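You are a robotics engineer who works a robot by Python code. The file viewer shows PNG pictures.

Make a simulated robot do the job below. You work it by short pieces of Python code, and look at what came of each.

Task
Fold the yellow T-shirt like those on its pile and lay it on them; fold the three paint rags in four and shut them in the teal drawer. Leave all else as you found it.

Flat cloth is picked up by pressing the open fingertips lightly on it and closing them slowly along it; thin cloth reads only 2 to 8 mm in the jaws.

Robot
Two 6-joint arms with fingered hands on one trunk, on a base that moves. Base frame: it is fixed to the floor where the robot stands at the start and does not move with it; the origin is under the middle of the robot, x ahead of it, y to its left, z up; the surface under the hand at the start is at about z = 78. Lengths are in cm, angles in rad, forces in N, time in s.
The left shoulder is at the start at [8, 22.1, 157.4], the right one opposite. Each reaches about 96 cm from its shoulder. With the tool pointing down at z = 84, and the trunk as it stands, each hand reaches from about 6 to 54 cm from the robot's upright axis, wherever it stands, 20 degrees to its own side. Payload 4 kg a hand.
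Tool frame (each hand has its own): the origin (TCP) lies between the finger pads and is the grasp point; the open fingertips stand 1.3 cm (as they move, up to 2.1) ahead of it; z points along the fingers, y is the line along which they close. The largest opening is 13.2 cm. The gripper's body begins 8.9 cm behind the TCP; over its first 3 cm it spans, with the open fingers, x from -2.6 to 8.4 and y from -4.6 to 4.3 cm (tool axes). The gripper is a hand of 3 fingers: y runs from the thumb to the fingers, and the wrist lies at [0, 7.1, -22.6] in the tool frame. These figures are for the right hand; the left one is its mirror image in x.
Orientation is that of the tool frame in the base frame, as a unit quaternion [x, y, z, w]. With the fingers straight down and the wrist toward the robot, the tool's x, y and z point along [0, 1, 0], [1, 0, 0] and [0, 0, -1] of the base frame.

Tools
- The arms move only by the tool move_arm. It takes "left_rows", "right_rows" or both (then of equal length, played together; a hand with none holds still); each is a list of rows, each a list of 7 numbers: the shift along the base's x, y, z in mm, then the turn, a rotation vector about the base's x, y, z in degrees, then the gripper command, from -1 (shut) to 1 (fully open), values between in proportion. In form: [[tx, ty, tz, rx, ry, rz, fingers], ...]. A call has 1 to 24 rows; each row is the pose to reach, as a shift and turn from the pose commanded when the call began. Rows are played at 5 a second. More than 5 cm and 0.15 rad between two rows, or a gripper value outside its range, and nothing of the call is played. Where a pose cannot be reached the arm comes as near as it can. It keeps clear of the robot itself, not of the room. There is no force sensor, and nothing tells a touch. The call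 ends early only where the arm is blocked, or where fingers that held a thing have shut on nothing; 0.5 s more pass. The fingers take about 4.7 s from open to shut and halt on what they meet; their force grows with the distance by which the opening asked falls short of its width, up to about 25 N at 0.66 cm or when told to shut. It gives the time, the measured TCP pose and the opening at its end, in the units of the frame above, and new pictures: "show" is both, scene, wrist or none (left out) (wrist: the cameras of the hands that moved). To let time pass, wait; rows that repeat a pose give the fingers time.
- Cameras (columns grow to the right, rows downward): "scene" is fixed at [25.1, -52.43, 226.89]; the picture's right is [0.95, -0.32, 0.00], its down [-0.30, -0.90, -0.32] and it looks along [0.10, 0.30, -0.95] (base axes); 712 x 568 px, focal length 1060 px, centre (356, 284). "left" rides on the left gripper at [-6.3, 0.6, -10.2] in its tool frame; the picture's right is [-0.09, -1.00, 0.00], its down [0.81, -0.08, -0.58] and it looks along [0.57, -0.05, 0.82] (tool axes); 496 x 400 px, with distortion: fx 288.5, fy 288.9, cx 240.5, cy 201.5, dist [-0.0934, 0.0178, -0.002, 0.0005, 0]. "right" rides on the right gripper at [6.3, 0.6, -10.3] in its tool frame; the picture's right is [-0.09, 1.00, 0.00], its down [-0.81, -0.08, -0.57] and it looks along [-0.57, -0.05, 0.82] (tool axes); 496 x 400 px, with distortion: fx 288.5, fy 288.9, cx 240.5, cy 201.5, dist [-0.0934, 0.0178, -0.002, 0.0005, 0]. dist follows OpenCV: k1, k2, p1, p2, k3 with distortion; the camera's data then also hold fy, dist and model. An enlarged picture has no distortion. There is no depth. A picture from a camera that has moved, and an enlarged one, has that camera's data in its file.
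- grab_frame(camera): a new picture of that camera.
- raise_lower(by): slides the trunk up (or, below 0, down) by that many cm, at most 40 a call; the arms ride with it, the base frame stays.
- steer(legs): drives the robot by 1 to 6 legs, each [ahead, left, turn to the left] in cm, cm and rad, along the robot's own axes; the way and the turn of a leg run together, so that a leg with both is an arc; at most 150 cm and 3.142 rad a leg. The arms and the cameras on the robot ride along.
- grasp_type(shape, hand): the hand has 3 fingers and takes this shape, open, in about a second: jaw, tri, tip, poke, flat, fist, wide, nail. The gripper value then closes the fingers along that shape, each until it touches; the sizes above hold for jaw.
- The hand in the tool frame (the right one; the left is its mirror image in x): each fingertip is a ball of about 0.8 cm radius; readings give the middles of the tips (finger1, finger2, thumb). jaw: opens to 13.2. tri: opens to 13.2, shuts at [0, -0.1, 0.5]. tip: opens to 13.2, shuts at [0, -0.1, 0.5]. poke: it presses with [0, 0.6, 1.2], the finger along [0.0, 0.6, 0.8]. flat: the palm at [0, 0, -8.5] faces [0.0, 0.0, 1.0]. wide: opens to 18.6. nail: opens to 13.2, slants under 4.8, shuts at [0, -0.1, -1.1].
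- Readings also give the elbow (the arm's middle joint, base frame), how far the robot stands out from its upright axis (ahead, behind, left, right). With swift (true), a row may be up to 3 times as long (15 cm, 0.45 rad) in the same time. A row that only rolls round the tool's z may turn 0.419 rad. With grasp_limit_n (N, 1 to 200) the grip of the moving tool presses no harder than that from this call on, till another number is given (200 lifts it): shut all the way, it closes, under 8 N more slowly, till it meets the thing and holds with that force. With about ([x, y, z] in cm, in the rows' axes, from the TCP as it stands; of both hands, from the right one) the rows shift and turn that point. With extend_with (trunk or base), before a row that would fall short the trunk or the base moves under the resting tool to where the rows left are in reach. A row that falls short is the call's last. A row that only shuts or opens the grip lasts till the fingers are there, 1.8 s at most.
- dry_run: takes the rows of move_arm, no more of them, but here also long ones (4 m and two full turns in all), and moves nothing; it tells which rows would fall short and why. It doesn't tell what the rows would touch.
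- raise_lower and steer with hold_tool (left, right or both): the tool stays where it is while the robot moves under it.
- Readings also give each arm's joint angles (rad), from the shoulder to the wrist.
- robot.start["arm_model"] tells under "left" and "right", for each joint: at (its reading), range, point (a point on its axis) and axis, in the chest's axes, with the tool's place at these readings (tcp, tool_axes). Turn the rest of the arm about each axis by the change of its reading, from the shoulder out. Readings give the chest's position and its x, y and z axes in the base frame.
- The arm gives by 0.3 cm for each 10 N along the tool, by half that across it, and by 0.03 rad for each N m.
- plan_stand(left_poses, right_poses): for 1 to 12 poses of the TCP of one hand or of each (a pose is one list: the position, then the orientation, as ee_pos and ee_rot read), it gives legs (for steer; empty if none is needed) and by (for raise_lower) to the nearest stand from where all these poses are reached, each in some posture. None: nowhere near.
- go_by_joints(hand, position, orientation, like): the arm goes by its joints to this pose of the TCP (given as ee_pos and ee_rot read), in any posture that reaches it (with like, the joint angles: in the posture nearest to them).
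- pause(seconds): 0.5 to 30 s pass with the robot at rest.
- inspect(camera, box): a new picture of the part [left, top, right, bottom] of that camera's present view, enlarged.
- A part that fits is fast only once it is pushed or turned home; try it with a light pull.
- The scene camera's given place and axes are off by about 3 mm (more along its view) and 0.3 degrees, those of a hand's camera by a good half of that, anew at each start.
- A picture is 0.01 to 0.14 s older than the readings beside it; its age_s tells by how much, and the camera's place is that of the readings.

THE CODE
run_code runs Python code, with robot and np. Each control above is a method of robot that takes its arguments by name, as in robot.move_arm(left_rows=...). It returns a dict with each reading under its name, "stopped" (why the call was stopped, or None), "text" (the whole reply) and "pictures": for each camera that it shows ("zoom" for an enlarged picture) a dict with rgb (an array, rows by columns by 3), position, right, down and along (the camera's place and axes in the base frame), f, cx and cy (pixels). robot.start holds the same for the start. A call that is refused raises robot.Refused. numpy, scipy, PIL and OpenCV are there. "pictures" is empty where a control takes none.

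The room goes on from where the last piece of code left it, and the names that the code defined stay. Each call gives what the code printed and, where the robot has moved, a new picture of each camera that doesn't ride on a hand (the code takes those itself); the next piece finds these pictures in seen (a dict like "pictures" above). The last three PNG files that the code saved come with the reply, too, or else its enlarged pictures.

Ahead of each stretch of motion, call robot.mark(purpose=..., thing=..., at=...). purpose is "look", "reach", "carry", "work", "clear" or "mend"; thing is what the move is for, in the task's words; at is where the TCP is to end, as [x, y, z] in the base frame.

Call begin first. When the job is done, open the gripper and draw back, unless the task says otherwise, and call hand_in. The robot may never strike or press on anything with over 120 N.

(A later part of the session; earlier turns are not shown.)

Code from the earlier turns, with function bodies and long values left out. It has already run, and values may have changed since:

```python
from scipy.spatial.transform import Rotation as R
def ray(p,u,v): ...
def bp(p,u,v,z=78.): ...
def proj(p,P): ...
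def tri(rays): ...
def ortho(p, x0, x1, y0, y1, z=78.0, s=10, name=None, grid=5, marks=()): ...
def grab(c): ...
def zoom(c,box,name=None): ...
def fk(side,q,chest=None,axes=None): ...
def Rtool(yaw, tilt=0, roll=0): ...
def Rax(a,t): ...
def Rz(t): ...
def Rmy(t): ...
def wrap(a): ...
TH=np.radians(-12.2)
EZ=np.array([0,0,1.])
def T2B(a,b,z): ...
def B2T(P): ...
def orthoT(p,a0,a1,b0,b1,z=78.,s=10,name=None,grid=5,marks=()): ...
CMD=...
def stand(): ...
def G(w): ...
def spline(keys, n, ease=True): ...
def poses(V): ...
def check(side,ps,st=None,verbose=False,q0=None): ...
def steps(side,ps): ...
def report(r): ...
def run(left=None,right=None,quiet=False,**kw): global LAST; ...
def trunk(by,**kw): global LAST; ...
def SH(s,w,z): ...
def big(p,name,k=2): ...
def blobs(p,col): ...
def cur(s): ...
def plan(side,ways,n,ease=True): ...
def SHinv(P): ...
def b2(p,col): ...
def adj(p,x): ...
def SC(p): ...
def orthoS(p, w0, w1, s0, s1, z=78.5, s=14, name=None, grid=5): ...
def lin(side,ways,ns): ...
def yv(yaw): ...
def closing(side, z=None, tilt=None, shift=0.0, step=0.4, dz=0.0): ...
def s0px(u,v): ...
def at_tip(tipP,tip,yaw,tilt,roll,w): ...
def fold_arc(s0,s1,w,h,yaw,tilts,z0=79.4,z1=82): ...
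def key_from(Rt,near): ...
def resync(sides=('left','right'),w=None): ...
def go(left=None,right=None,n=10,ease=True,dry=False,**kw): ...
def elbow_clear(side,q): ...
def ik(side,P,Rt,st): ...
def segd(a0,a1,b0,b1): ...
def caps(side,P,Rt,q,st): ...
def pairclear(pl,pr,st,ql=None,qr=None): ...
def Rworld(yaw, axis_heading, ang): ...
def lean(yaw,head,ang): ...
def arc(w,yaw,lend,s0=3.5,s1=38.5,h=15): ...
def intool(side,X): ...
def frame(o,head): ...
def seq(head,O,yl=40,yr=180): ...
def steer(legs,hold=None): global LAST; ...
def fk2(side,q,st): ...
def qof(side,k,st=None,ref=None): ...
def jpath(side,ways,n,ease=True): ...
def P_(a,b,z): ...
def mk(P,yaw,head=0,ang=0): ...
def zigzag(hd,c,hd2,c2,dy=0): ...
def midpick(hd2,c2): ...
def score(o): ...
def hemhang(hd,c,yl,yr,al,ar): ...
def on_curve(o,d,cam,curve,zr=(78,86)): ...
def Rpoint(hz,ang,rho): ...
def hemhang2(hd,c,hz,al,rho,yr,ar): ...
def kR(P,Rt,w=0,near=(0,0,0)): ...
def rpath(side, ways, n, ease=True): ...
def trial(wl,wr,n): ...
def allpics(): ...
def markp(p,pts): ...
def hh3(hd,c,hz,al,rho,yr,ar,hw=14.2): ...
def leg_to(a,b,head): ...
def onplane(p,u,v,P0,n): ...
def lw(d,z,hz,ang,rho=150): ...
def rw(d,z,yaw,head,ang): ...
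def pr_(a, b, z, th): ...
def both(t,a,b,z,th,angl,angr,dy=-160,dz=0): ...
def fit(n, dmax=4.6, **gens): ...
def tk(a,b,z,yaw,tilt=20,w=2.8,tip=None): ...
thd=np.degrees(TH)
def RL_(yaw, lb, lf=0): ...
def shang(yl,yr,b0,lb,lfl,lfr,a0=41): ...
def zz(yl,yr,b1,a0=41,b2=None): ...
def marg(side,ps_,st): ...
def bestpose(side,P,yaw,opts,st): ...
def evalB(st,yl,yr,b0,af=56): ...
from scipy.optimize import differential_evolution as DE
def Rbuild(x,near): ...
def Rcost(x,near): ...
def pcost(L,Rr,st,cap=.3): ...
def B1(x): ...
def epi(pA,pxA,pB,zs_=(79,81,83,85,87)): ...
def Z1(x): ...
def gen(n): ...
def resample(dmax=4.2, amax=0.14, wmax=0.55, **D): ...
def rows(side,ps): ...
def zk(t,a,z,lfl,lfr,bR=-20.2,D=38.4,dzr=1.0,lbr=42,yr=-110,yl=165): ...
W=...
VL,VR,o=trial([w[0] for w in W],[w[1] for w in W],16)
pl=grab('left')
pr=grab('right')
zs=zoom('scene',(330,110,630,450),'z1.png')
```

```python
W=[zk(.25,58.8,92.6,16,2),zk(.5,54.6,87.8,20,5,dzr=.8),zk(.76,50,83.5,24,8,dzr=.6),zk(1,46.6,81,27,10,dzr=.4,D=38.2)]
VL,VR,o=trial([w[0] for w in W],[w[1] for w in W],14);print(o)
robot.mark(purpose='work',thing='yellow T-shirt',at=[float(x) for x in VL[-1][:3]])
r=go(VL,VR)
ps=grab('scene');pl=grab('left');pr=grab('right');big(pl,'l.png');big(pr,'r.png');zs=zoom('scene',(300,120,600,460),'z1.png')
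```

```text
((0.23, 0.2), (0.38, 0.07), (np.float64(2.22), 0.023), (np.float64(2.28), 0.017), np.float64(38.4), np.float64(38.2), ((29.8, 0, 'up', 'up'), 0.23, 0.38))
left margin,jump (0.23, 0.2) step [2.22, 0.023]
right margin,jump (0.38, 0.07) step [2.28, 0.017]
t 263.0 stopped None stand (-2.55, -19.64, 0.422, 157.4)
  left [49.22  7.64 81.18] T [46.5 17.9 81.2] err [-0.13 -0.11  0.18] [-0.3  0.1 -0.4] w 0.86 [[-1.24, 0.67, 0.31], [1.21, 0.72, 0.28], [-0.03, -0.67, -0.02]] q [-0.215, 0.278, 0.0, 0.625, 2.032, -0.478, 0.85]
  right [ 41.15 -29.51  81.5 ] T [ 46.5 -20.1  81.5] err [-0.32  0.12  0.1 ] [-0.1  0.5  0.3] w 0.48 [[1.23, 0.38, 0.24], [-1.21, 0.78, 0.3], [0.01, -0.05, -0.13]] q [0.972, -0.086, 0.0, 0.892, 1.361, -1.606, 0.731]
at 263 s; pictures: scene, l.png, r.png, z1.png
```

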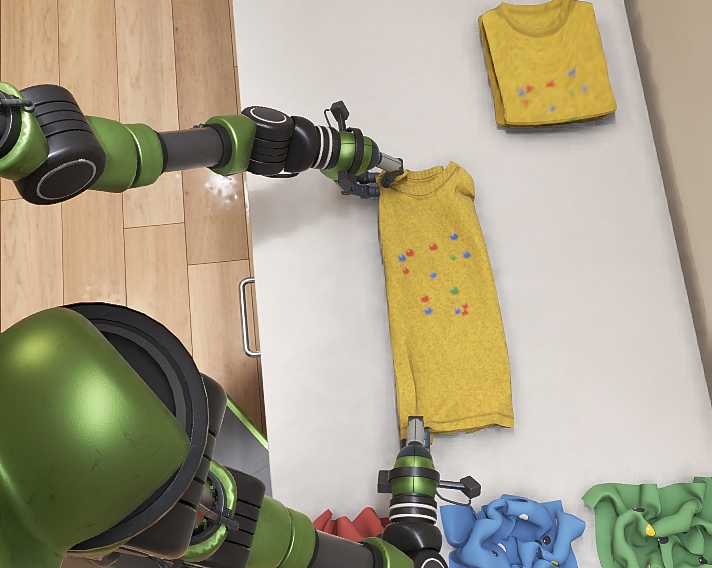

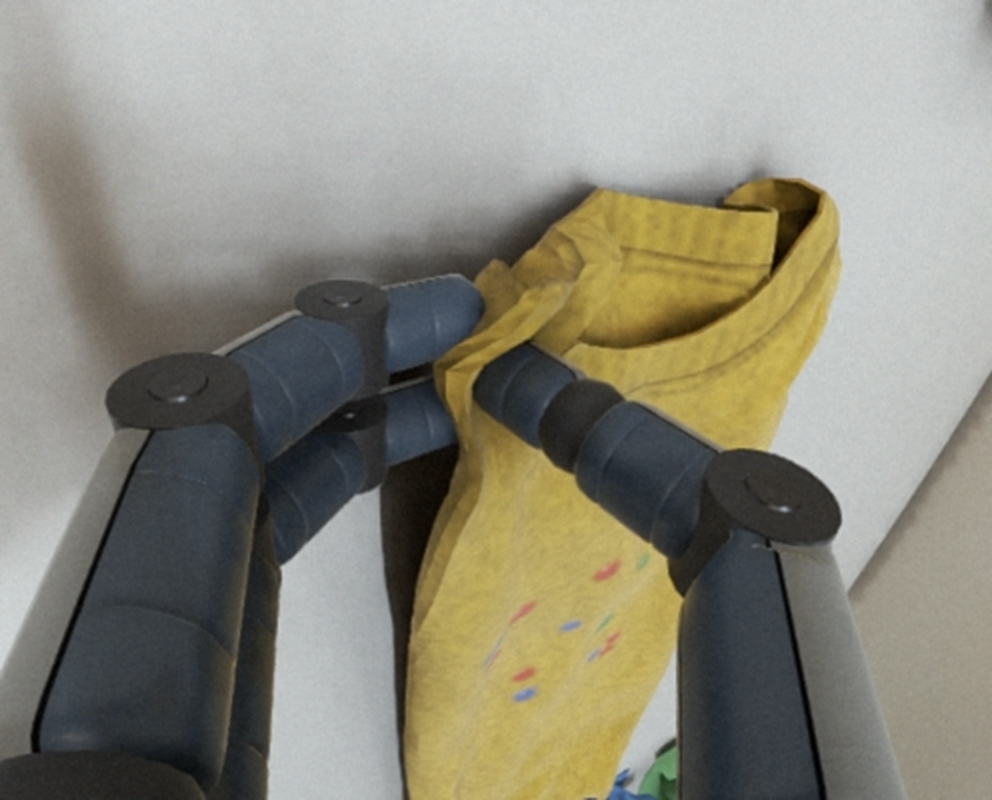

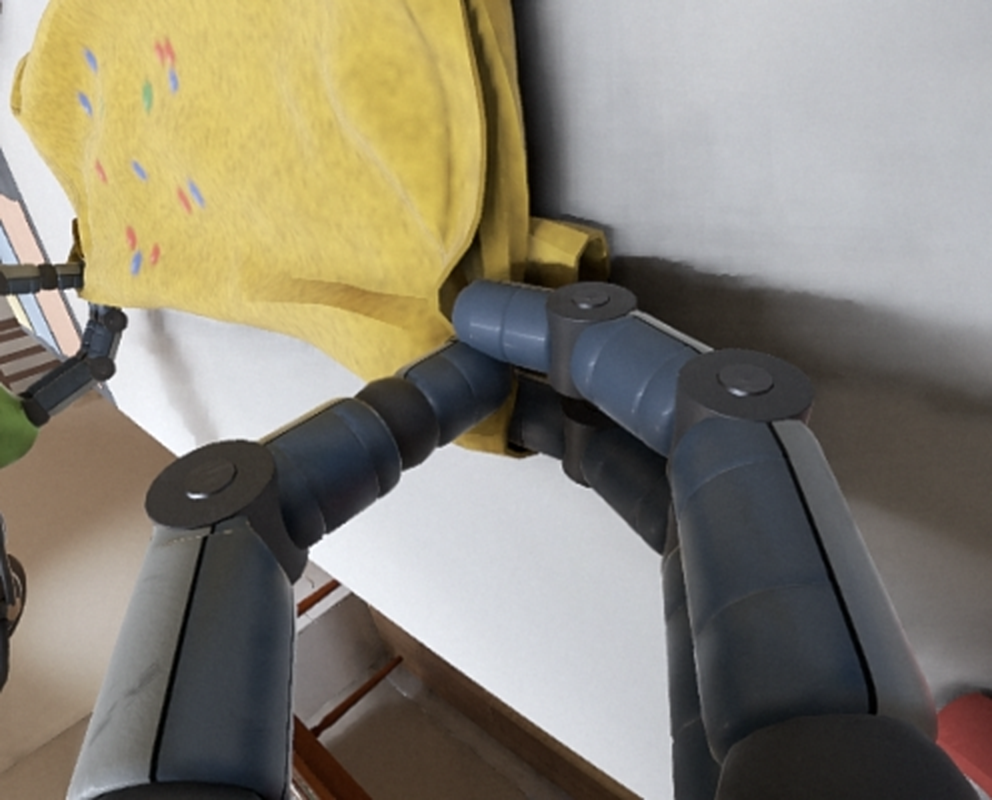

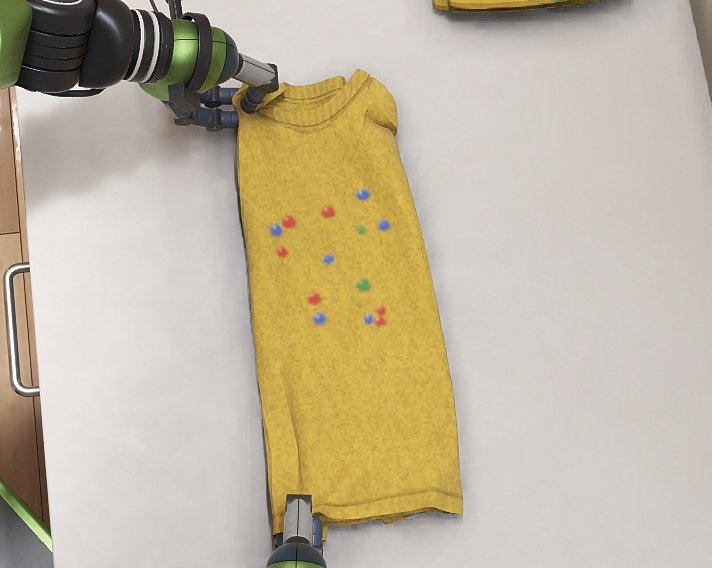

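```python
orthoT(SC(zs),40,70,-26,26,79.6,22,'o1.png',grid=2);zc2=zoom('scene',(370,140,500,240),'z2.png');zl=zoom('left',(200,60,450,260),'z3.png')
```

```text
at 263 s; pictures: o1.png, z2.png, z3.png
```

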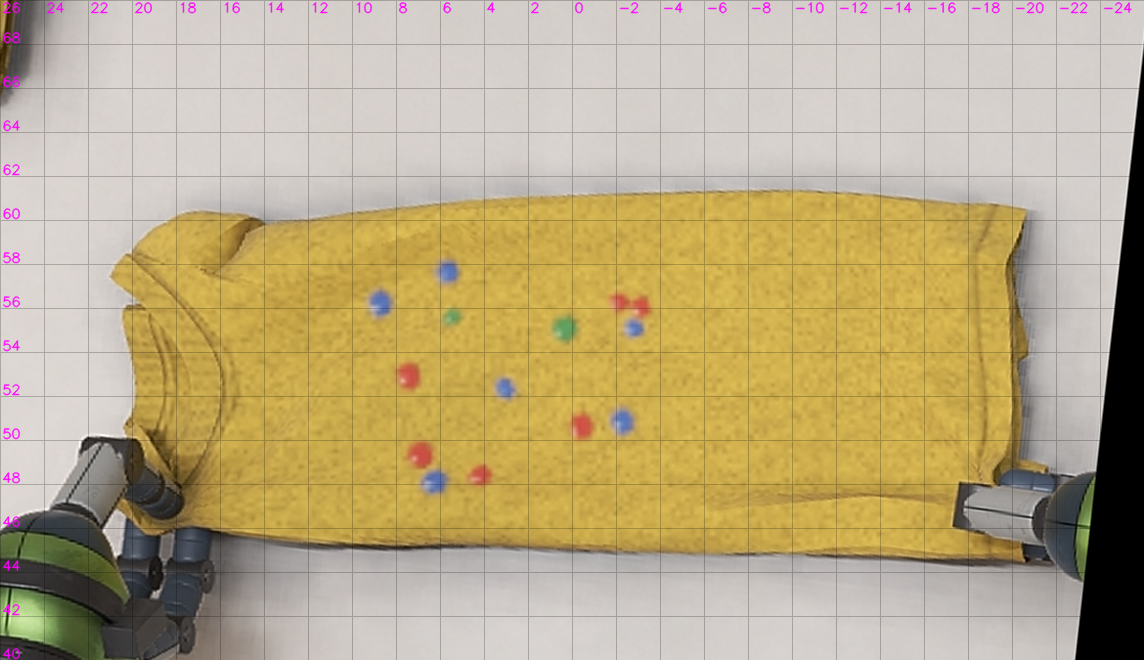

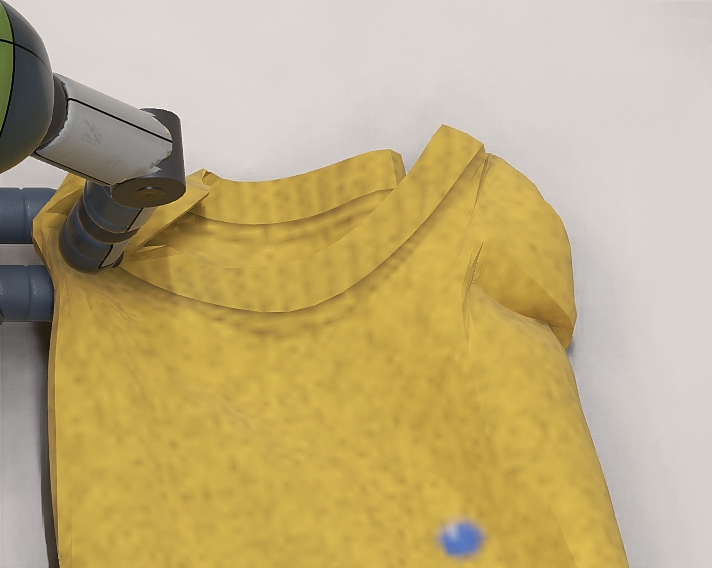

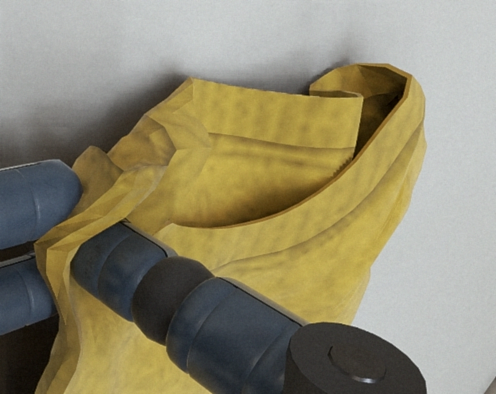

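```python
SZ=SC(zc2)
for nm,pa,pb in(('backZ',(360,96),(392,150)),('near tip',(190,79),(205,171)),('neck bottom',(250,222),(285,268)),('far tip a',(408,72),(443,125)),('far tip b',(424,95),(485,148)),('under',(312,88),(405,175)),('backZ low',(357,150),(395,187))):
    X,e=tri([ray(zl,*pa),ray(SZ,*pb)]);print(nm,B2T(X).round(1),np.round(e,2))
for px in((408,72),(390,64),(345,63),(312,85),(424,120),(400,220)):
    print(px);epi(zl,px,SZ,(79,80,81,82,83,84))
```

```text
backZ [55.9 20.1 80.2] [0. 0.]
near tip [50.8 20.6 78.9] [0. 0.]
neck bottom [52.5 16.8 80.4] [0.06 0.06]
far tip a [57.4 20.6 80.4] [0.03 0.03]
far tip b [58.4 19.8 80.4] [0.08 0.08]
under [56.2 19.9 78.4] [0.21 0.21]
backZ low [55.7 18.7 80.8] [0.01 0.01]
(408, 72)
   z 79 [59.6 20.1 79. ] [520. 153.]
   z 80 [58.  20.5 80. ] [464. 132.]
   z 81 [56.4 20.9 81. ] [408. 110.]
   z 82 [54.7 21.2 82. ] [351.  88.]
   z 83 [53.1 21.6 83. ] [293.  65.]
   z 84 [51.5 22.  84. ] [235.  43.]
(390, 64)
   z 79 [58.5 20.4 79. ] [480. 146.]
   z 80 [57.  20.8 80. ] [428. 125.]
   z 81 [55.5 21.1 81. ] [375. 104.]
   z 82 [54.  21.5 82. ] [321.  83.]
   z 83 [52.5 21.8 83. ] [267.  61.]
   z 84 [50.9 22.2 84. ] [212.  39.]
(345, 63)
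   z 79 [56.4 20.6 79. ] [404. 148.]
   z 80 [55.1 21.  80. ] [358. 127.]
   z 81 [53.7 21.3 81. ] [312. 106.]
   z 82 [52.4 21.6 82. ] [265.  84.]
   z 83 [51.1 21.9 83. ] [217.  62.]
   z 84 [49.8 22.3 84. ] [169.  40.]
(312, 85)
   z 79 [55.2 20.1 79. ] [366. 170.]
   z 80 [54.  20.5 80. ] [323. 147.]
   z 81 [52.8 20.8 81. ] [280. 124.]
   z 82 [51.6 21.2 82. ] [236. 100.]
   z 83 [50.4 21.6 83. ] [192.  76.]
   z 84 [49.1 22.  84. ] [147.  52.]
(424, 120)
   z 79 [61.6 18.3 79. ] [601. 205.]
   z 80 [59.8 18.8 80. ] [538. 179.]
   z 81 [58.  19.4 81. ] [474. 153.]
   z 82 [56.2 19.9 82. ] [410. 126.]
   z 83 [54.4 20.4 83. ] [346.  99.]
   z 84 [52.6 21.  84. ] [280.  72.]
(400, 220)
   z 79 [62.9 13.9 79. ] [671. 345.]
   z 80 [61.  14.8 80. ] [602. 307.]
   z 81 [59.1 15.8 81. ] [532. 268.]
   z 82 [57.2 16.7 82. ] [461. 229.]
   z 83 [55.3 17.6 83. ] [390. 190.]
   z 84 [53.4 18.6 84. ] [318. 151.]
at 263 s; pictures: none, as the robot has not moved
```

```python
st=stand()
for yl in(78,90,103,115,-102,-90,-115):
  for rl in(0,12,22):
    for yr,rr in((-102,0),(-102,-8),(-115,0)):
        L=[(T2B(47.3,0,z_),RL_(yl,0,rl),0) for z_ in(80,103)];Rr=[(T2B(58.6,0,z_),RL_(yr,0,rr),0) for z_ in(80,103)]
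        o=pairclear(L,Rr,st)
        if o[0]!='unreach' and o[0][0]>-1.5:print(yl,rl,yr,rr,o)
```

```text
78 22 -102 0 ((2.8, 0, 'cam', 'body'), 0.17, 0.25)
78 22 -115 0 ((2.8, 0, 'cam', 'body'), 0.17, 0.35)
90 22 -102 0 ((3.3, 1, 'cam', 'body'), 0.24, 0.25)
90 22 -115 0 ((3.3, 1, 'cam', 'body'), 0.24, 0.35)
103 12 -102 0 ((2.2, 0, 'cam', 'body'), 0.15, 0.25)
103 12 -115 0 ((2.2, 0, 'cam', 'body'), 0.15, 0.35)
103 22 -102 0 ((4.2, 0, 'cam', 'body'), 0.3, 0.25)
103 22 -115 0 ((4.2, 0, 'cam', 'body'), 0.3, 0.35)
115 12 -102 0 ((3.5, 1, 'cam', 'body'), 0.26, 0.25)
115 12 -115 0 ((3.5, 1, 'cam', 'body'), 0.26, 0.35)
115 22 -102 0 ((5.4, 1, 'cam', 'body'), 0.34, 0.25)
115 22 -115 0 ((5.4, 1, 'cam', 'body'), 0.34, 0.35)
-102 22 -102 0 ((0.2, 1, 'wr', 'fore'), -0.01, 0.25)
-102 22 -115 0 ((-0.5, 1, 'wr', 'fore'), -0.01, 0.35)
-115 22 -102 0 ((1.2, 1, 'wr', 'fore'), 0.14, 0.25)
-115 22 -115 0 ((0.6, 1, 'wr', 'fore'), 0.14, 0.35)
at 263 s; pictures: none, as the robot has not moved
```

```python
def basecorners(sa,sb,sh):
    h=np.radians(sh)-TH;M=np.array([[np.cos(h),-np.sin(h)],[np.sin(h),np.cos(h)]])
    return M,np.array([sa,sb])
def legclear(sa,sb,sh):
    M,o=basecorners(sa,sb,sh);out=[]
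    for leg in((28,52),(28,-47)):
        p=np.abs(M.T@(np.array(leg)-o))-[26-8,26-8];out.append(np.linalg.norm(np.maximum(p,0))-8-3.5)
    return min(out),o[0]+18*(abs(M[0,0])+abs(M[0,1]))+8-25.6
def P1(x):
    sa,sb,sh,cz,yl,yr,lfl,lfr,lb0,lb1=x
    B=T2B(sa,sb,0);st=(B[0],B[1],np.radians(sh),cz);L=[];Rr=[]
    for b,z,f in((47.5,105,0),(36.5,93,.5),(26.5,83.8,1),(22,88,1)):
        lb=lb0+(lb1-lb0)*f
        L.append((T2B(69.2,b,z),RL_(yl,lb,lfl),0));Rr.append((T2B(80.5,b,z),RL_(yr,lb,lfr),0))
    return L,Rr,st
def c1(x):
    lc,intr=legclear(*x[:3])
    return pcost(*P1(x),cap=.2)+.05*max(0,4-lc)+.003*max(0,intr-8)+.001*(abs(x[4]-90)+abs(x[5]+102))+.002*(abs(x[6])+abs(x[7]))
for seed in(1,2):
    o=DE(c1,[(4,20),(-5,25),(0,40),(138,157),(85,115),(-118,-95),(5,28),(3,14),(0,25),(25,38)],popsize=6,maxiter=45,seed=seed,polish=False,tol=0)
    print(round(o.fun,2),o.x.round(0),pairclear(*P1(o.x)),np.round(legclear(*o.x[:3]),1))
```

```text
-0.12 [   4.    5.   23.  139.  104. -103.   22.    3.   23.   25.] ((4.0, 0, 'cam', 'body'), 0.47, 0.24) [17.9 11.6]
-0.12 [   5.    8.   27.  141.   93. -102.   27.    3.   15.   30.] ((4.0, 0, 'cam', 'body'), 0.24, 0.48) [16.2 12.7]
at 263 s; pictures: none, as the robot has not moved
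```

```python
def release(side,w,back,n1=3,n2=4,lift=0.,extra=(0,0,0),w2=None):
    k=np.array(cur(side),float);zt=CMD[side]['R'][:,2]
    k1=k.copy();k1[6]=w;k1[2]+=lift;k2=k1.copy();k2[:3]+=-back*zt+np.array(extra);k2[6]=w if w2 is None else w2
    return lin(side,[k1,k2],[n1,n2])
VL=release('left',2.4,4.5,lift=.1,extra=T2B(-1.5,0,0),w2=3.5);VR=release('right',2.2,3.5,extra=T2B(0,-1.5,0),w2=3.2)
robot.mark(purpose='clear',thing='yellow T-shirt',at=[float(x) for x in VL[-1][:3]])
r=go(VL,VR)
ps=grab('scene');pl=grab('left');pr=grab('right');big(pl,'l.png');big(pr,'r.png');zs=zoom('scene',(300,120,600,460))
orthoT(SC(zs),40,70,-26,26,79.4,22,'o1.png',grid=2);
```

```text
left margin,jump (0.31, 0.16) step [1.34, 0.0]
right margin,jump (0.26, 0.04) step [1.16, 0.0]
t 265.6 stopped None stand (-2.55, -19.64, 0.422, 157.4)
  left [45.76  8.36 85.3 ] T [43.  17.8 85.3] err [-0.13 -0.13  0.19] [-0.3  0.1 -0.4] w 3.3 [[-1.24, 2.45, 0.67], [1.16, 2.52, 0.43], [-0.01, -2.7, 0.45]] q [-0.173, 0.054, 0.0, 1.08, 1.538, -0.463, 1.377]
  right [ 39.7  -33.15  84.02] T [ 45.8 -24.   84. ] err [-0.42  0.11  0.07] [-0.1  0.5  0.3] w 3.12 [[1.22, 2.28, 0.49], [-1.21, 2.35, 0.51], [-0.04, -2.47, 0.43]] q [1.134, -0.129, 0.0, 1.042, 1.264, -1.752, 0.801]
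at 266 s; pictures: scene, l.png, r.png, o1.png
```

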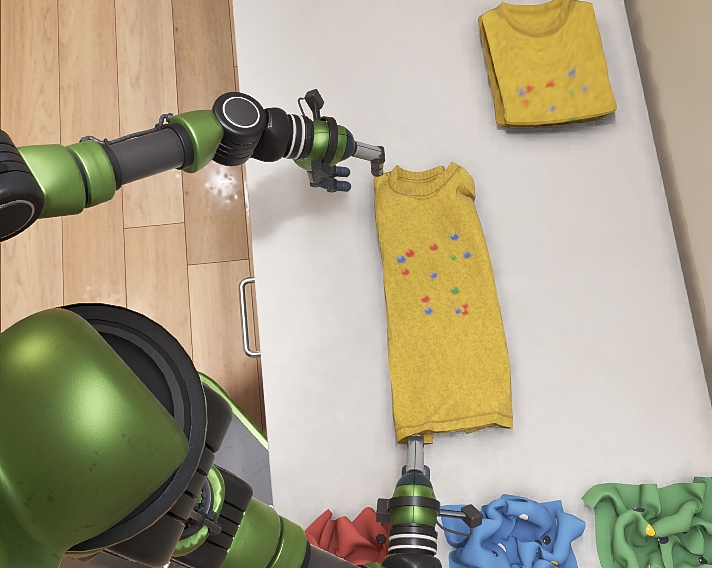

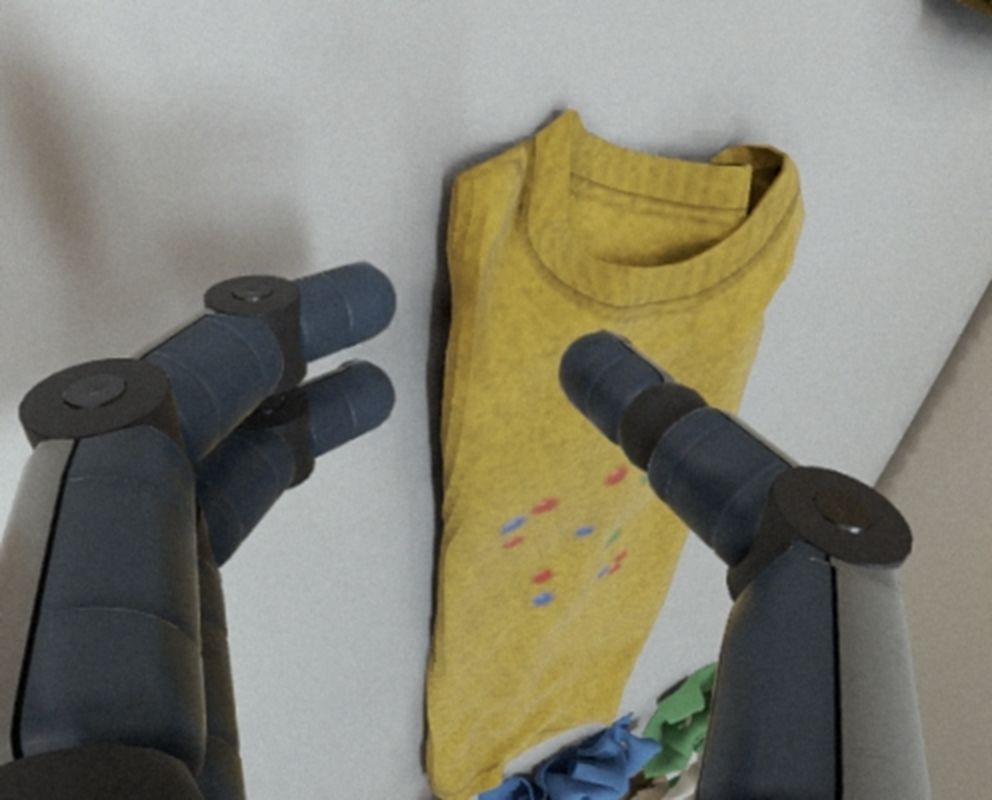

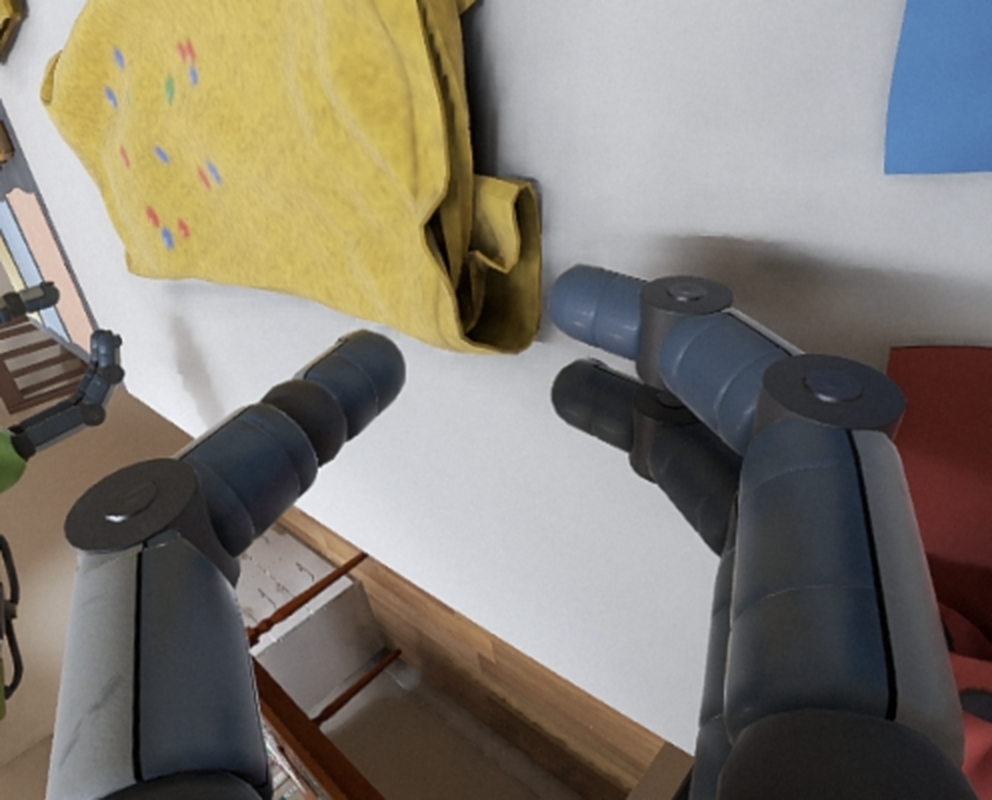

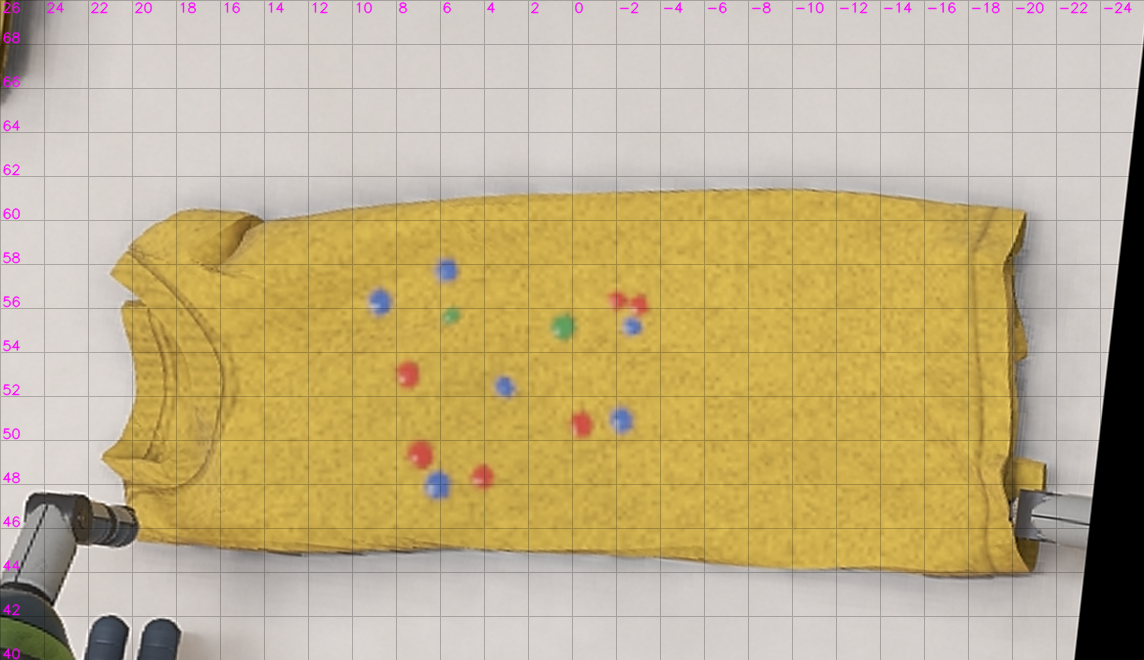

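```python
OFF={'left':np.array([.13,.12,-.16]),'right':np.array([.37,-.1,-.06])}
RLm=Rworld(98,8,17)@Rax([1,0,0],np.radians(-5));RRm=Rworld(-102,168,4)@Rax([1,0,0],np.radians(-1.2))
for nm,Rt in(('L',RLm),('R',RRm)):print(nm,[B2T(Rt@np.array(t)).round(2) for t in([0,-3.3,.4],[1.2,3.3,.5],[-1.2,3.3,.5])])
PLm=T2B(47.5,-.3,80.0)+OFF['left'];PRm=T2B(58.7,-.3,79.9)+OFF['right']
Vl=rpath('left',[(.55,T2B(44,8,88),Rworld(125,0,20),4.5),(1,PLm+[0,0,5],RLm,5)],80,False)
Vr=rpath('right',[(.45,T2B(52,-16,88),RL_(-106,22,2),4.5),(1,PRm+[0,0,5],RRm,5)],80,False)
V=resample(left=Vl,right=Vr,dmax=3.2,amax=.11)
print(len(V['left']),pairclear(poses(V['left']),poses(V['right']),stand()))
print(pairclear([(PLm,RLm,0)],[(PRm,RRm,0)],stand()))
_=go(**V,dry=True)
```

```text
L [array([ 1.31, -2.98, -0.66]), array([-2.17,  2.75, -0.55]), array([-0.02,  3.54,  0.15])]
R [array([-0.04,  3.29, -0.47]), array([ 1.18, -3.31, -0.51]), array([-1.22, -3.31, -0.35])]
13 ((2.9, 12, 'cam', 'body'), 0.63, 0.3)
('unreach', 0, True, False)
left margin,jump (0.63, 0.13) step [1.95, 0.105]
right margin,jump (0.3, 0.18) step [3.05, 0.072]
ok
at 266 s; pictures: scene
```

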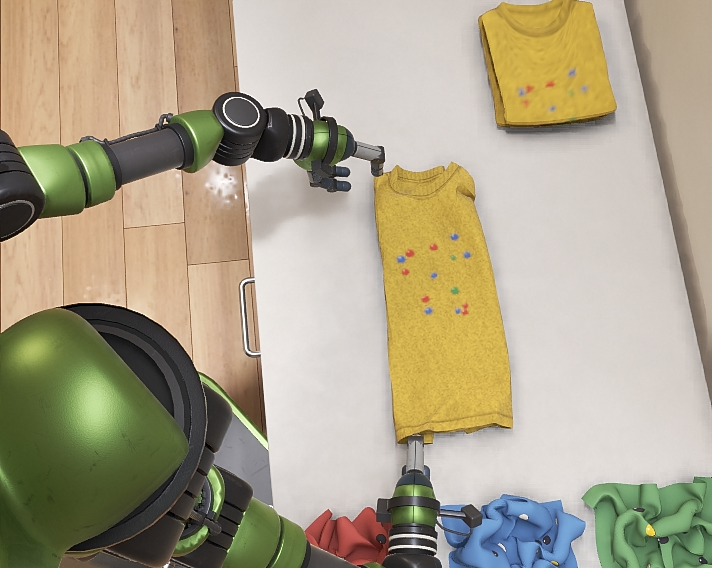

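```python
def LB(Rt,lb,lf=0):
    vec=np.radians(lb)*np.cross(-EZ,yv(thd+90))+np.radians(lf)*np.cross(-EZ,yv(thd))
    return R.from_rotvec(vec).as_matrix()@Rt
for cz in(153,149,145,141):
    st=(*stand()[:3],cz)
    L=[(PLm,RLm,0),(PLm+[0,0,25],LB(RLm,10,5),0)];Rr=[(PRm,RRm,0),(PRm+[0,0,25],LB(RRm,10,5),0)]
    print(cz,pairclear(L,Rr,st))
    for sa,sb,sh in((5,6,24),(8,6,24),(8,10,24),(10,8,24)):
        B=T2B(sa,sb,0);st=(B[0],B[1],np.radians(sh),cz);L=[];Rr=[]
        for b,z,lb in((47.5,105,12),(36.5,93,20),(26.5,83.8,30),(22,88,30)):
            L.append((T2B(69.3,b,z),LB(RLm,lb,7),0));Rr.append((T2B(80.5,b,z),LB(RRm,lb,8),0))
        print('    ',sa,sb,sh,pairclear(L,Rr,st),np.round(legclear(sa,sb,sh),1))
```

```text
153 ((2.9, 1, 'cam', 'body'), 0.6, 0.49)
     5 6 24 ('unreach', 0, True, False) [16.8 12.6]
     8 6 24 ('unreach', 0, True, False) [14.8 15.6]
     8 10 24 ('unreach', 2, False, False) [11.8 15.6]
     10 8 24 ('unreach', 2, False, False) [12.  17.6]
149 ((2.9, 1, 'cam', 'body'), 0.5, 0.46)
     5 6 24 ('unreach', 0, True, False) [16.8 12.6]
     8 6 24 ('unreach', 2, False, False) [14.8 15.6]
     8 10 24 ('unreach', 2, False, False) [11.8 15.6]
     10 8 24 ('unreach', 2, False, True) [12.  17.6]
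145 ((2.9, 1, 'cam', 'body'), 0.39, 0.37)
     5 6 24 ('unreach', 0, True, False) [16.8 12.6]
     8 6 24 ((1.4, 3, 'wr', 'fore'), 0.13, 0.34) [14.8 15.6]
     8 10 24 ('unreach', 2, False, True) [11.8 15.6]
     10 8 24 ((0.8, 3, 'wr', 'fore'), 0.34, 0.54) [12.  17.6]
141 ((2.9, 1, 'cam', 'body'), 0.28, 0.29)
     5 6 24 ((1.0, 3, 'wr', 'fore'), 0.06, 0.19) [16.8 12.6]
     8 6 24 ((1.2, 3, 'wr', 'fore'), 0.45, 0.48) [14.8 15.6]
     8 10 24 ((-0.2, 3, 'wr', 'fore'), 0.37, 0.6) [11.8 15.6]
     10 8 24 ((0.7, 3, 'wr', 'fore'), 0.43, 0.63) [12.  17.6]
at 266 s; pictures: none, as the robot has not moved
```

```python
st=(*stand()[:3],142.4);print(pairclear(poses(V['left']),poses(V['right']),st))
robot.mark(purpose='reach',thing='yellow T-shirt',at=[float(x) for x in PRm])
r=trunk(-15,hold_tool='both')
r=go(**V)
ps=grab('scene');pl=grab('left');pr=grab('right');big(pl,'l.png');big(pr,'r.png')
```

```text
((2.9, 12, 'cam', 'body'), 0.53, 0.09)
t 268.4 stopped None stand (-2.55, -19.64, 0.422, 142.42)
  left [45.79  8.34 85.37] T [43.  17.8 85.4] err [-0.1  -0.15  0.26] [-0.3  0.1 -0.4] w 3.32 [[-1.24, 2.45, 0.67], [1.16, 2.52, 0.43], [-0.01, -2.7, 0.45]] q [-0.175, -0.077, 0.0, 1.688, 0.812, -0.661, 2.218]
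  right [ 39.74 -33.11  84.02] T [ 45.8 -24.   84. ] err [-0.38  0.15  0.07] [-0.1  0.5  0.3] w 3.12 [[1.22, 2.28, 0.49], [-1.21, 2.35, 0.51], [-0.04, -2.47, 0.43]] q [1.133, -0.349, 0.0, 1.733, 1.377, -1.869, 1.272]
left margin,jump (0.53, 0.07) step [1.95, 0.105]
right margin,jump (0.09, 0.13) step [3.05, 0.072]
t 271.8 stopped None stand (-2.55, -19.64, 0.422, 142.42)
  left [ 46.34 -10.39  85.07] T [47.5 -0.4 85.1] err [-0.15 -0.18  0.23] [-0.2  0.5 -0.2] w 4.73 [[-1.17, 3.16, 0.61], [1.22, 3.19, 0.43], [0.02, -3.43, 0.46]] q [-0.648, 0.173, 0.0, 1.543, 0.497, -1.262, 1.798]
  right [ 57.3  -12.67  84.93] T [58.7 -0.3 84.9] err [-0.38  0.13  0.09] [ 0.   0.4 -0.2] w 4.82 [[1.22, 3.19, 0.6], [-1.13, 3.18, 0.6], [-0.05, -3.38, 0.41]] q [0.049, 0.239, 0.0, 1.466, 0.599, -1.379, 2.164]
at 272 s; pictures: scene, l.png, r.png
```

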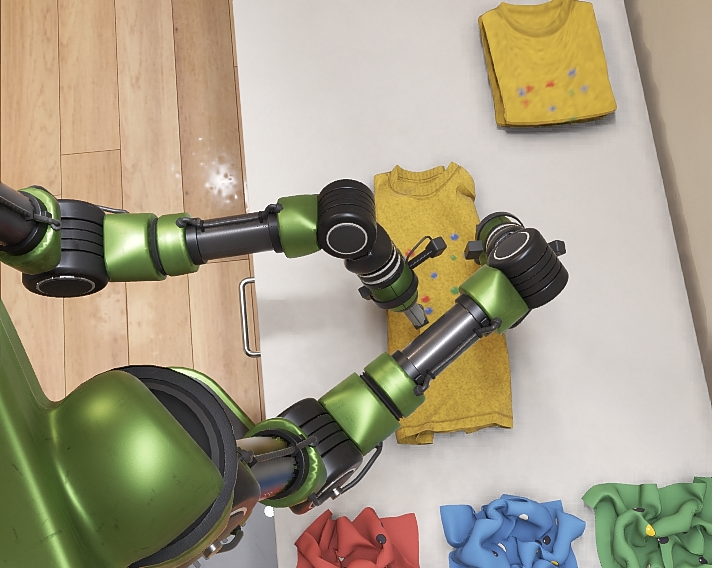

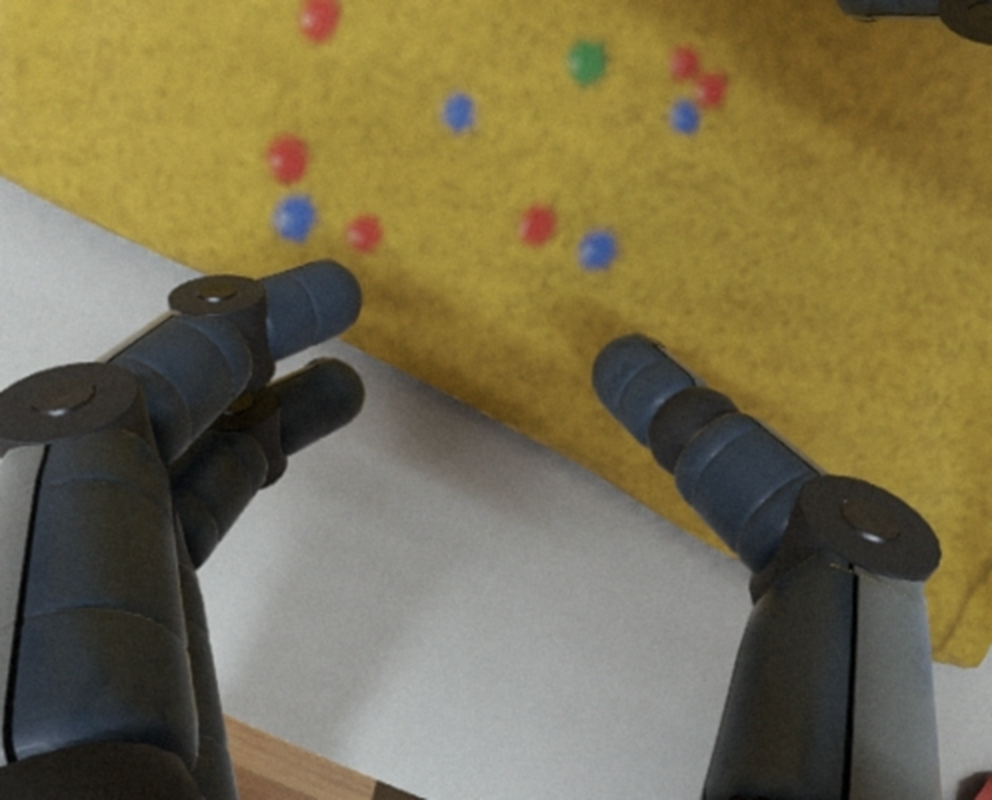

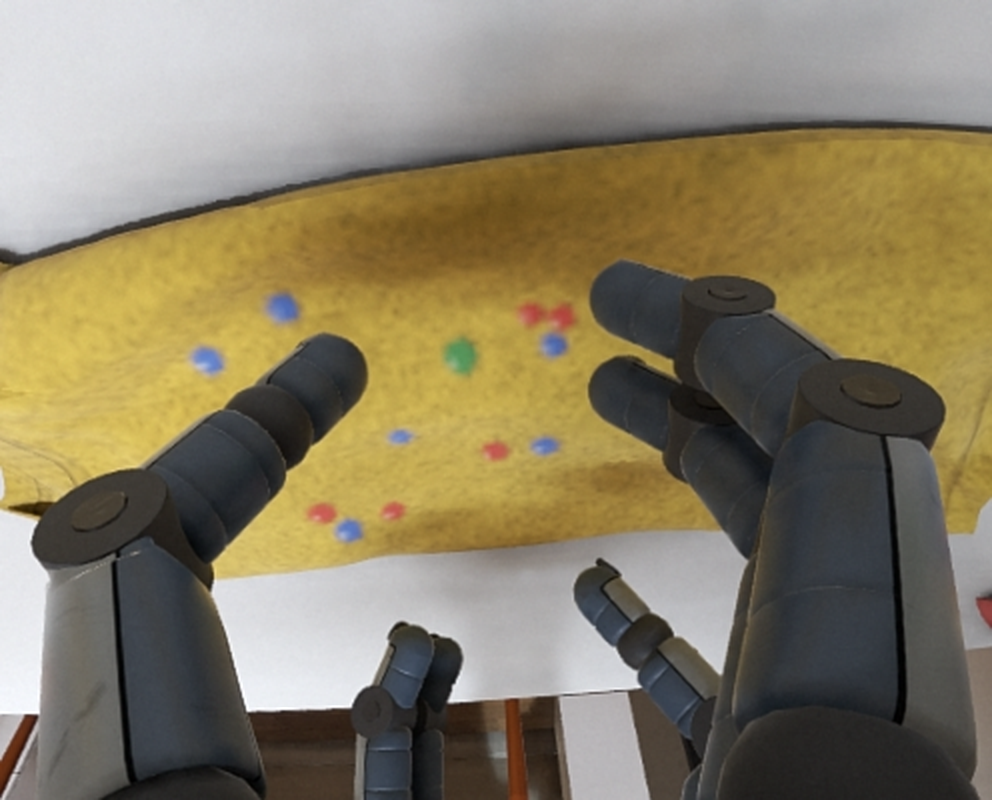

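```python
for nm,a_,b_ in(('green',(588,62),(460,356)),('blue c',(459,112),(400,437)),('red n',(537,225),(496,451)),('blue n',(598,250),(545,446)),('red nn',(364,233),(393,510)),('blue nn',(295,219),(348,530)),('blue f',(684,117),(552,344))):
    X,e=tri([ray(pl,a_[0]/2,a_[1]/2),ray(pr,b_[0]/2,b_[1]/2)]);print(nm,B2T(X).round(2),np.round(e,2))
for px in((345,340),(500,420),(650,505)):print('near',[B2T(bp(pl,px[0]/2,px[1]/2,z_)).round(1) for z_ in(79,80,81)])
for px in((350,178),(500,155),(650,140)):print('far',[B2T(bp(pr,px[0]/2,px[1]/2,z_)).round(1) for z_ in(79,80)])
```

```text
green [55.06  0.5  79.1 ] [0.03 0.03]
blue c [52.26  2.98 79.66] [0.07 0.07]
red n [50.57 -0.33 79.02] [0.06 0.06]
blue n [50.77 -2.2  79.19] [0.01 0.01]
red nn [48.1   4.07 79.38] [0.1 0.1]
blue nn [47.64  5.95 79.87] [0.09 0.09]
blue f [55.09 -2.56 78.95] [0. 0.]
near [array([44.8,  3.5, 79. ]), array([45.1,  3.3, 80. ]), array([45.4,  3.2, 81. ])]
near [array([44.7, -2.1, 79. ]), array([45. , -1.9, 80. ]), array([45.3, -1.8, 81. ])]
near [array([44.3, -8. , 79. ]), array([44.7, -7.6, 80. ]), array([45. , -7.1, 81. ])]
far [array([61. ,  2.8, 79. ]), array([61.3,  2.5, 80. ])]
far [array([61.2, -1.3, 79. ]), array([61.5, -1.2, 80. ])]
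far [array([61.3, -5.2, 79. ]), array([61.5, -4.9, 80. ])]
at 272 s; pictures: none, as the robot has not moved
```

```python
PLm=T2B(47.8,-.2,79.85)+OFF['left'];PRm=T2B(58.7,-.3,79.85)+OFF['right']
VL=rpath('left',[(1,PLm,RLm,4.8)],5);VR=rpath('right',[(1,PRm,RRm,4.8)],5)
r=go(VL,VR)
pl=grab('left');pr=grab('right');big(pl,'l.png');big(pr,'r.png')
```

```text
left margin,jump (0.74, 0.05) step [1.38, 0.0]
right margin,jump (0.64, 0.04) step [1.35, 0.0]
t 273.3 stopped None stand (-2.55, -19.64, 0.422, 142.43)
  left [ 46.71 -10.35  80.05] T [47.8 -0.2 80. ] err [-0.1  -0.17  0.36] [-0.4  0.4 -0.1] w 4.66 [[-1.17, 3.16, 0.61], [1.22, 3.19, 0.43], [-0.06, -3.37, 0.39]] q [-0.644, 0.188, 0.0, 1.375, 0.532, -1.129, 1.714]
  right [ 57.31 -12.73  79.88] T [58.7 -0.3 79.9] err [-0.37  0.07  0.09] [ 0.   0.4 -0.2] w 4.73 [[1.22, 3.19, 0.6], [-1.13, 3.18, 0.6], [-0.02, -3.33, 0.4]] q [0.052, 0.246, 0.0, 1.309, 0.621, -1.255, 2.073]
at 273 s; pictures: scene, l.png, r.png
```

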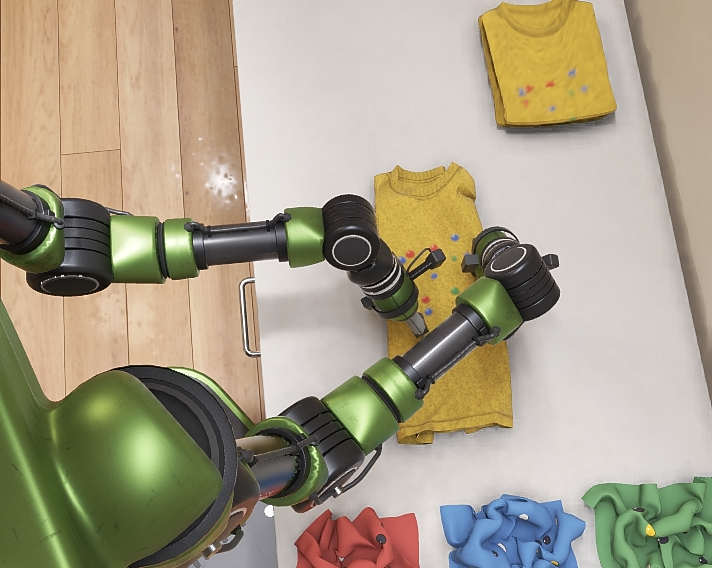

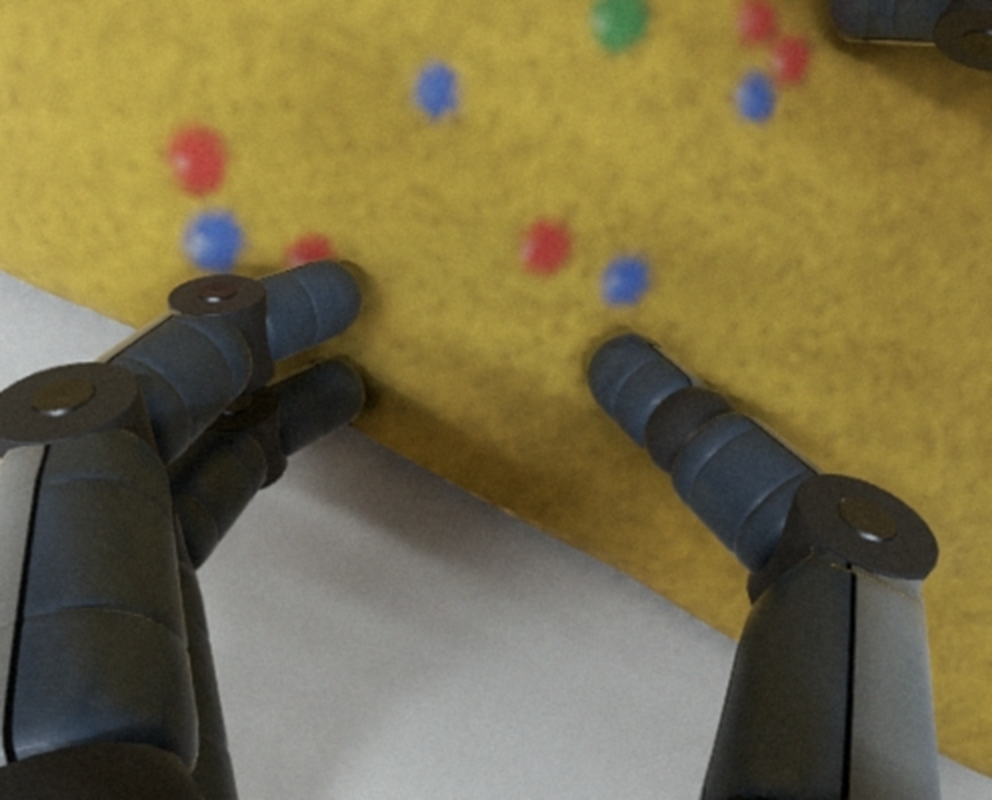

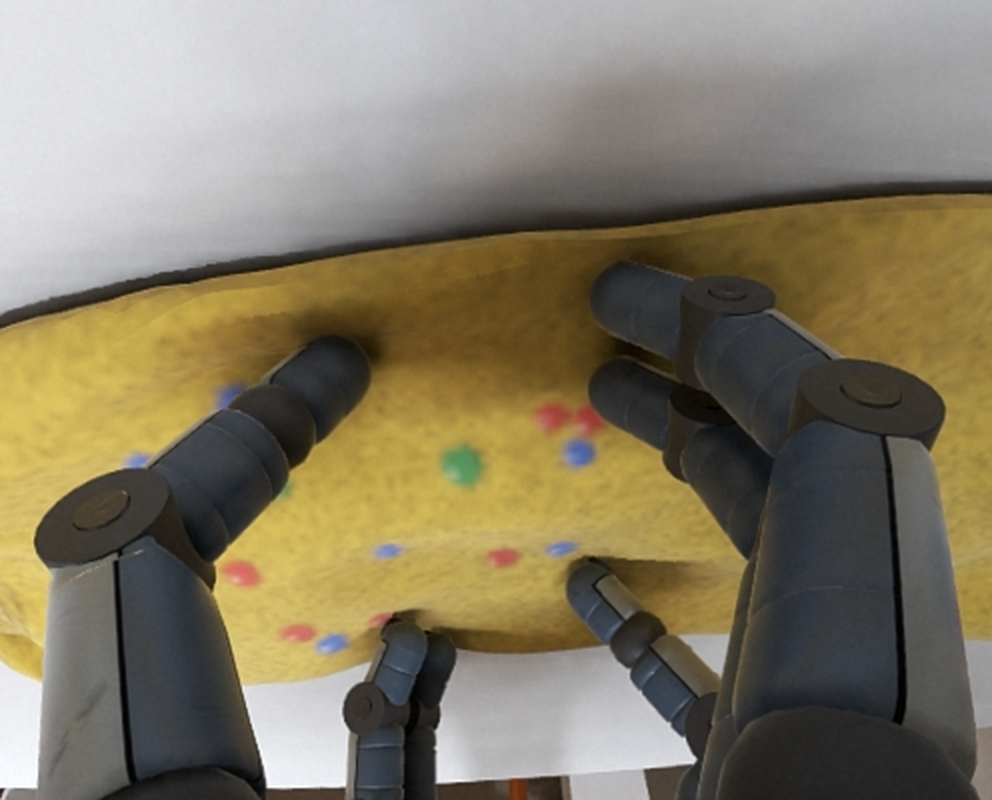

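```python
VL=closing('left',z=CMD['left']['P'][2]-.08);VR=closing('right',z=CMD['right']['P'][2]-.27)
kL=np.array(cur('left'));kL[2]=VL[0][2];kR=np.array(cur('right'));kR[2]=VR[0][2]
VL=np.vstack([kL,VL]);VR=np.vstack([kR,VR])
r=go(VL,VR)
ps=grab('scene');pl=grab('left');pr=grab('right');big(pl,'l.png');big(pr,'r.png')
```

```text
left margin,jump (0.76, 0.02) step [0.08, 0.0]
right margin,jump (0.76, 0.02) step [0.27, 0.0]
t 277.1 stopped None stand (-2.55, -19.64, 0.422, 142.42)
  left [ 46.74 -10.33  79.79] T [47.9 -0.2 79.8] err [-0.07 -0.15  0.18] [-0.3  0.5 -0.2] w 1.25 [[-1.2, 1.0, 0.22], [1.13, 0.99, 0.24], [-0.02, -0.81, -0.06]] q [-0.644, 0.19, 0.0, 1.367, 0.531, -1.124, 1.712]
  right [ 57.3  -12.69  79.61] T [58.7 -0.3 79.6] err [-0.38  0.11  0.09] [ 0.   0.4 -0.2] w 1.28 [[1.24, 0.94, 0.26], [-1.17, 1.03, 0.34], [0.04, -0.81, 0.09]] q [0.051, 0.248, 0.0, 1.3, 0.623, -1.25, 2.07]
at 277 s; pictures: scene, l.png, r.png
```

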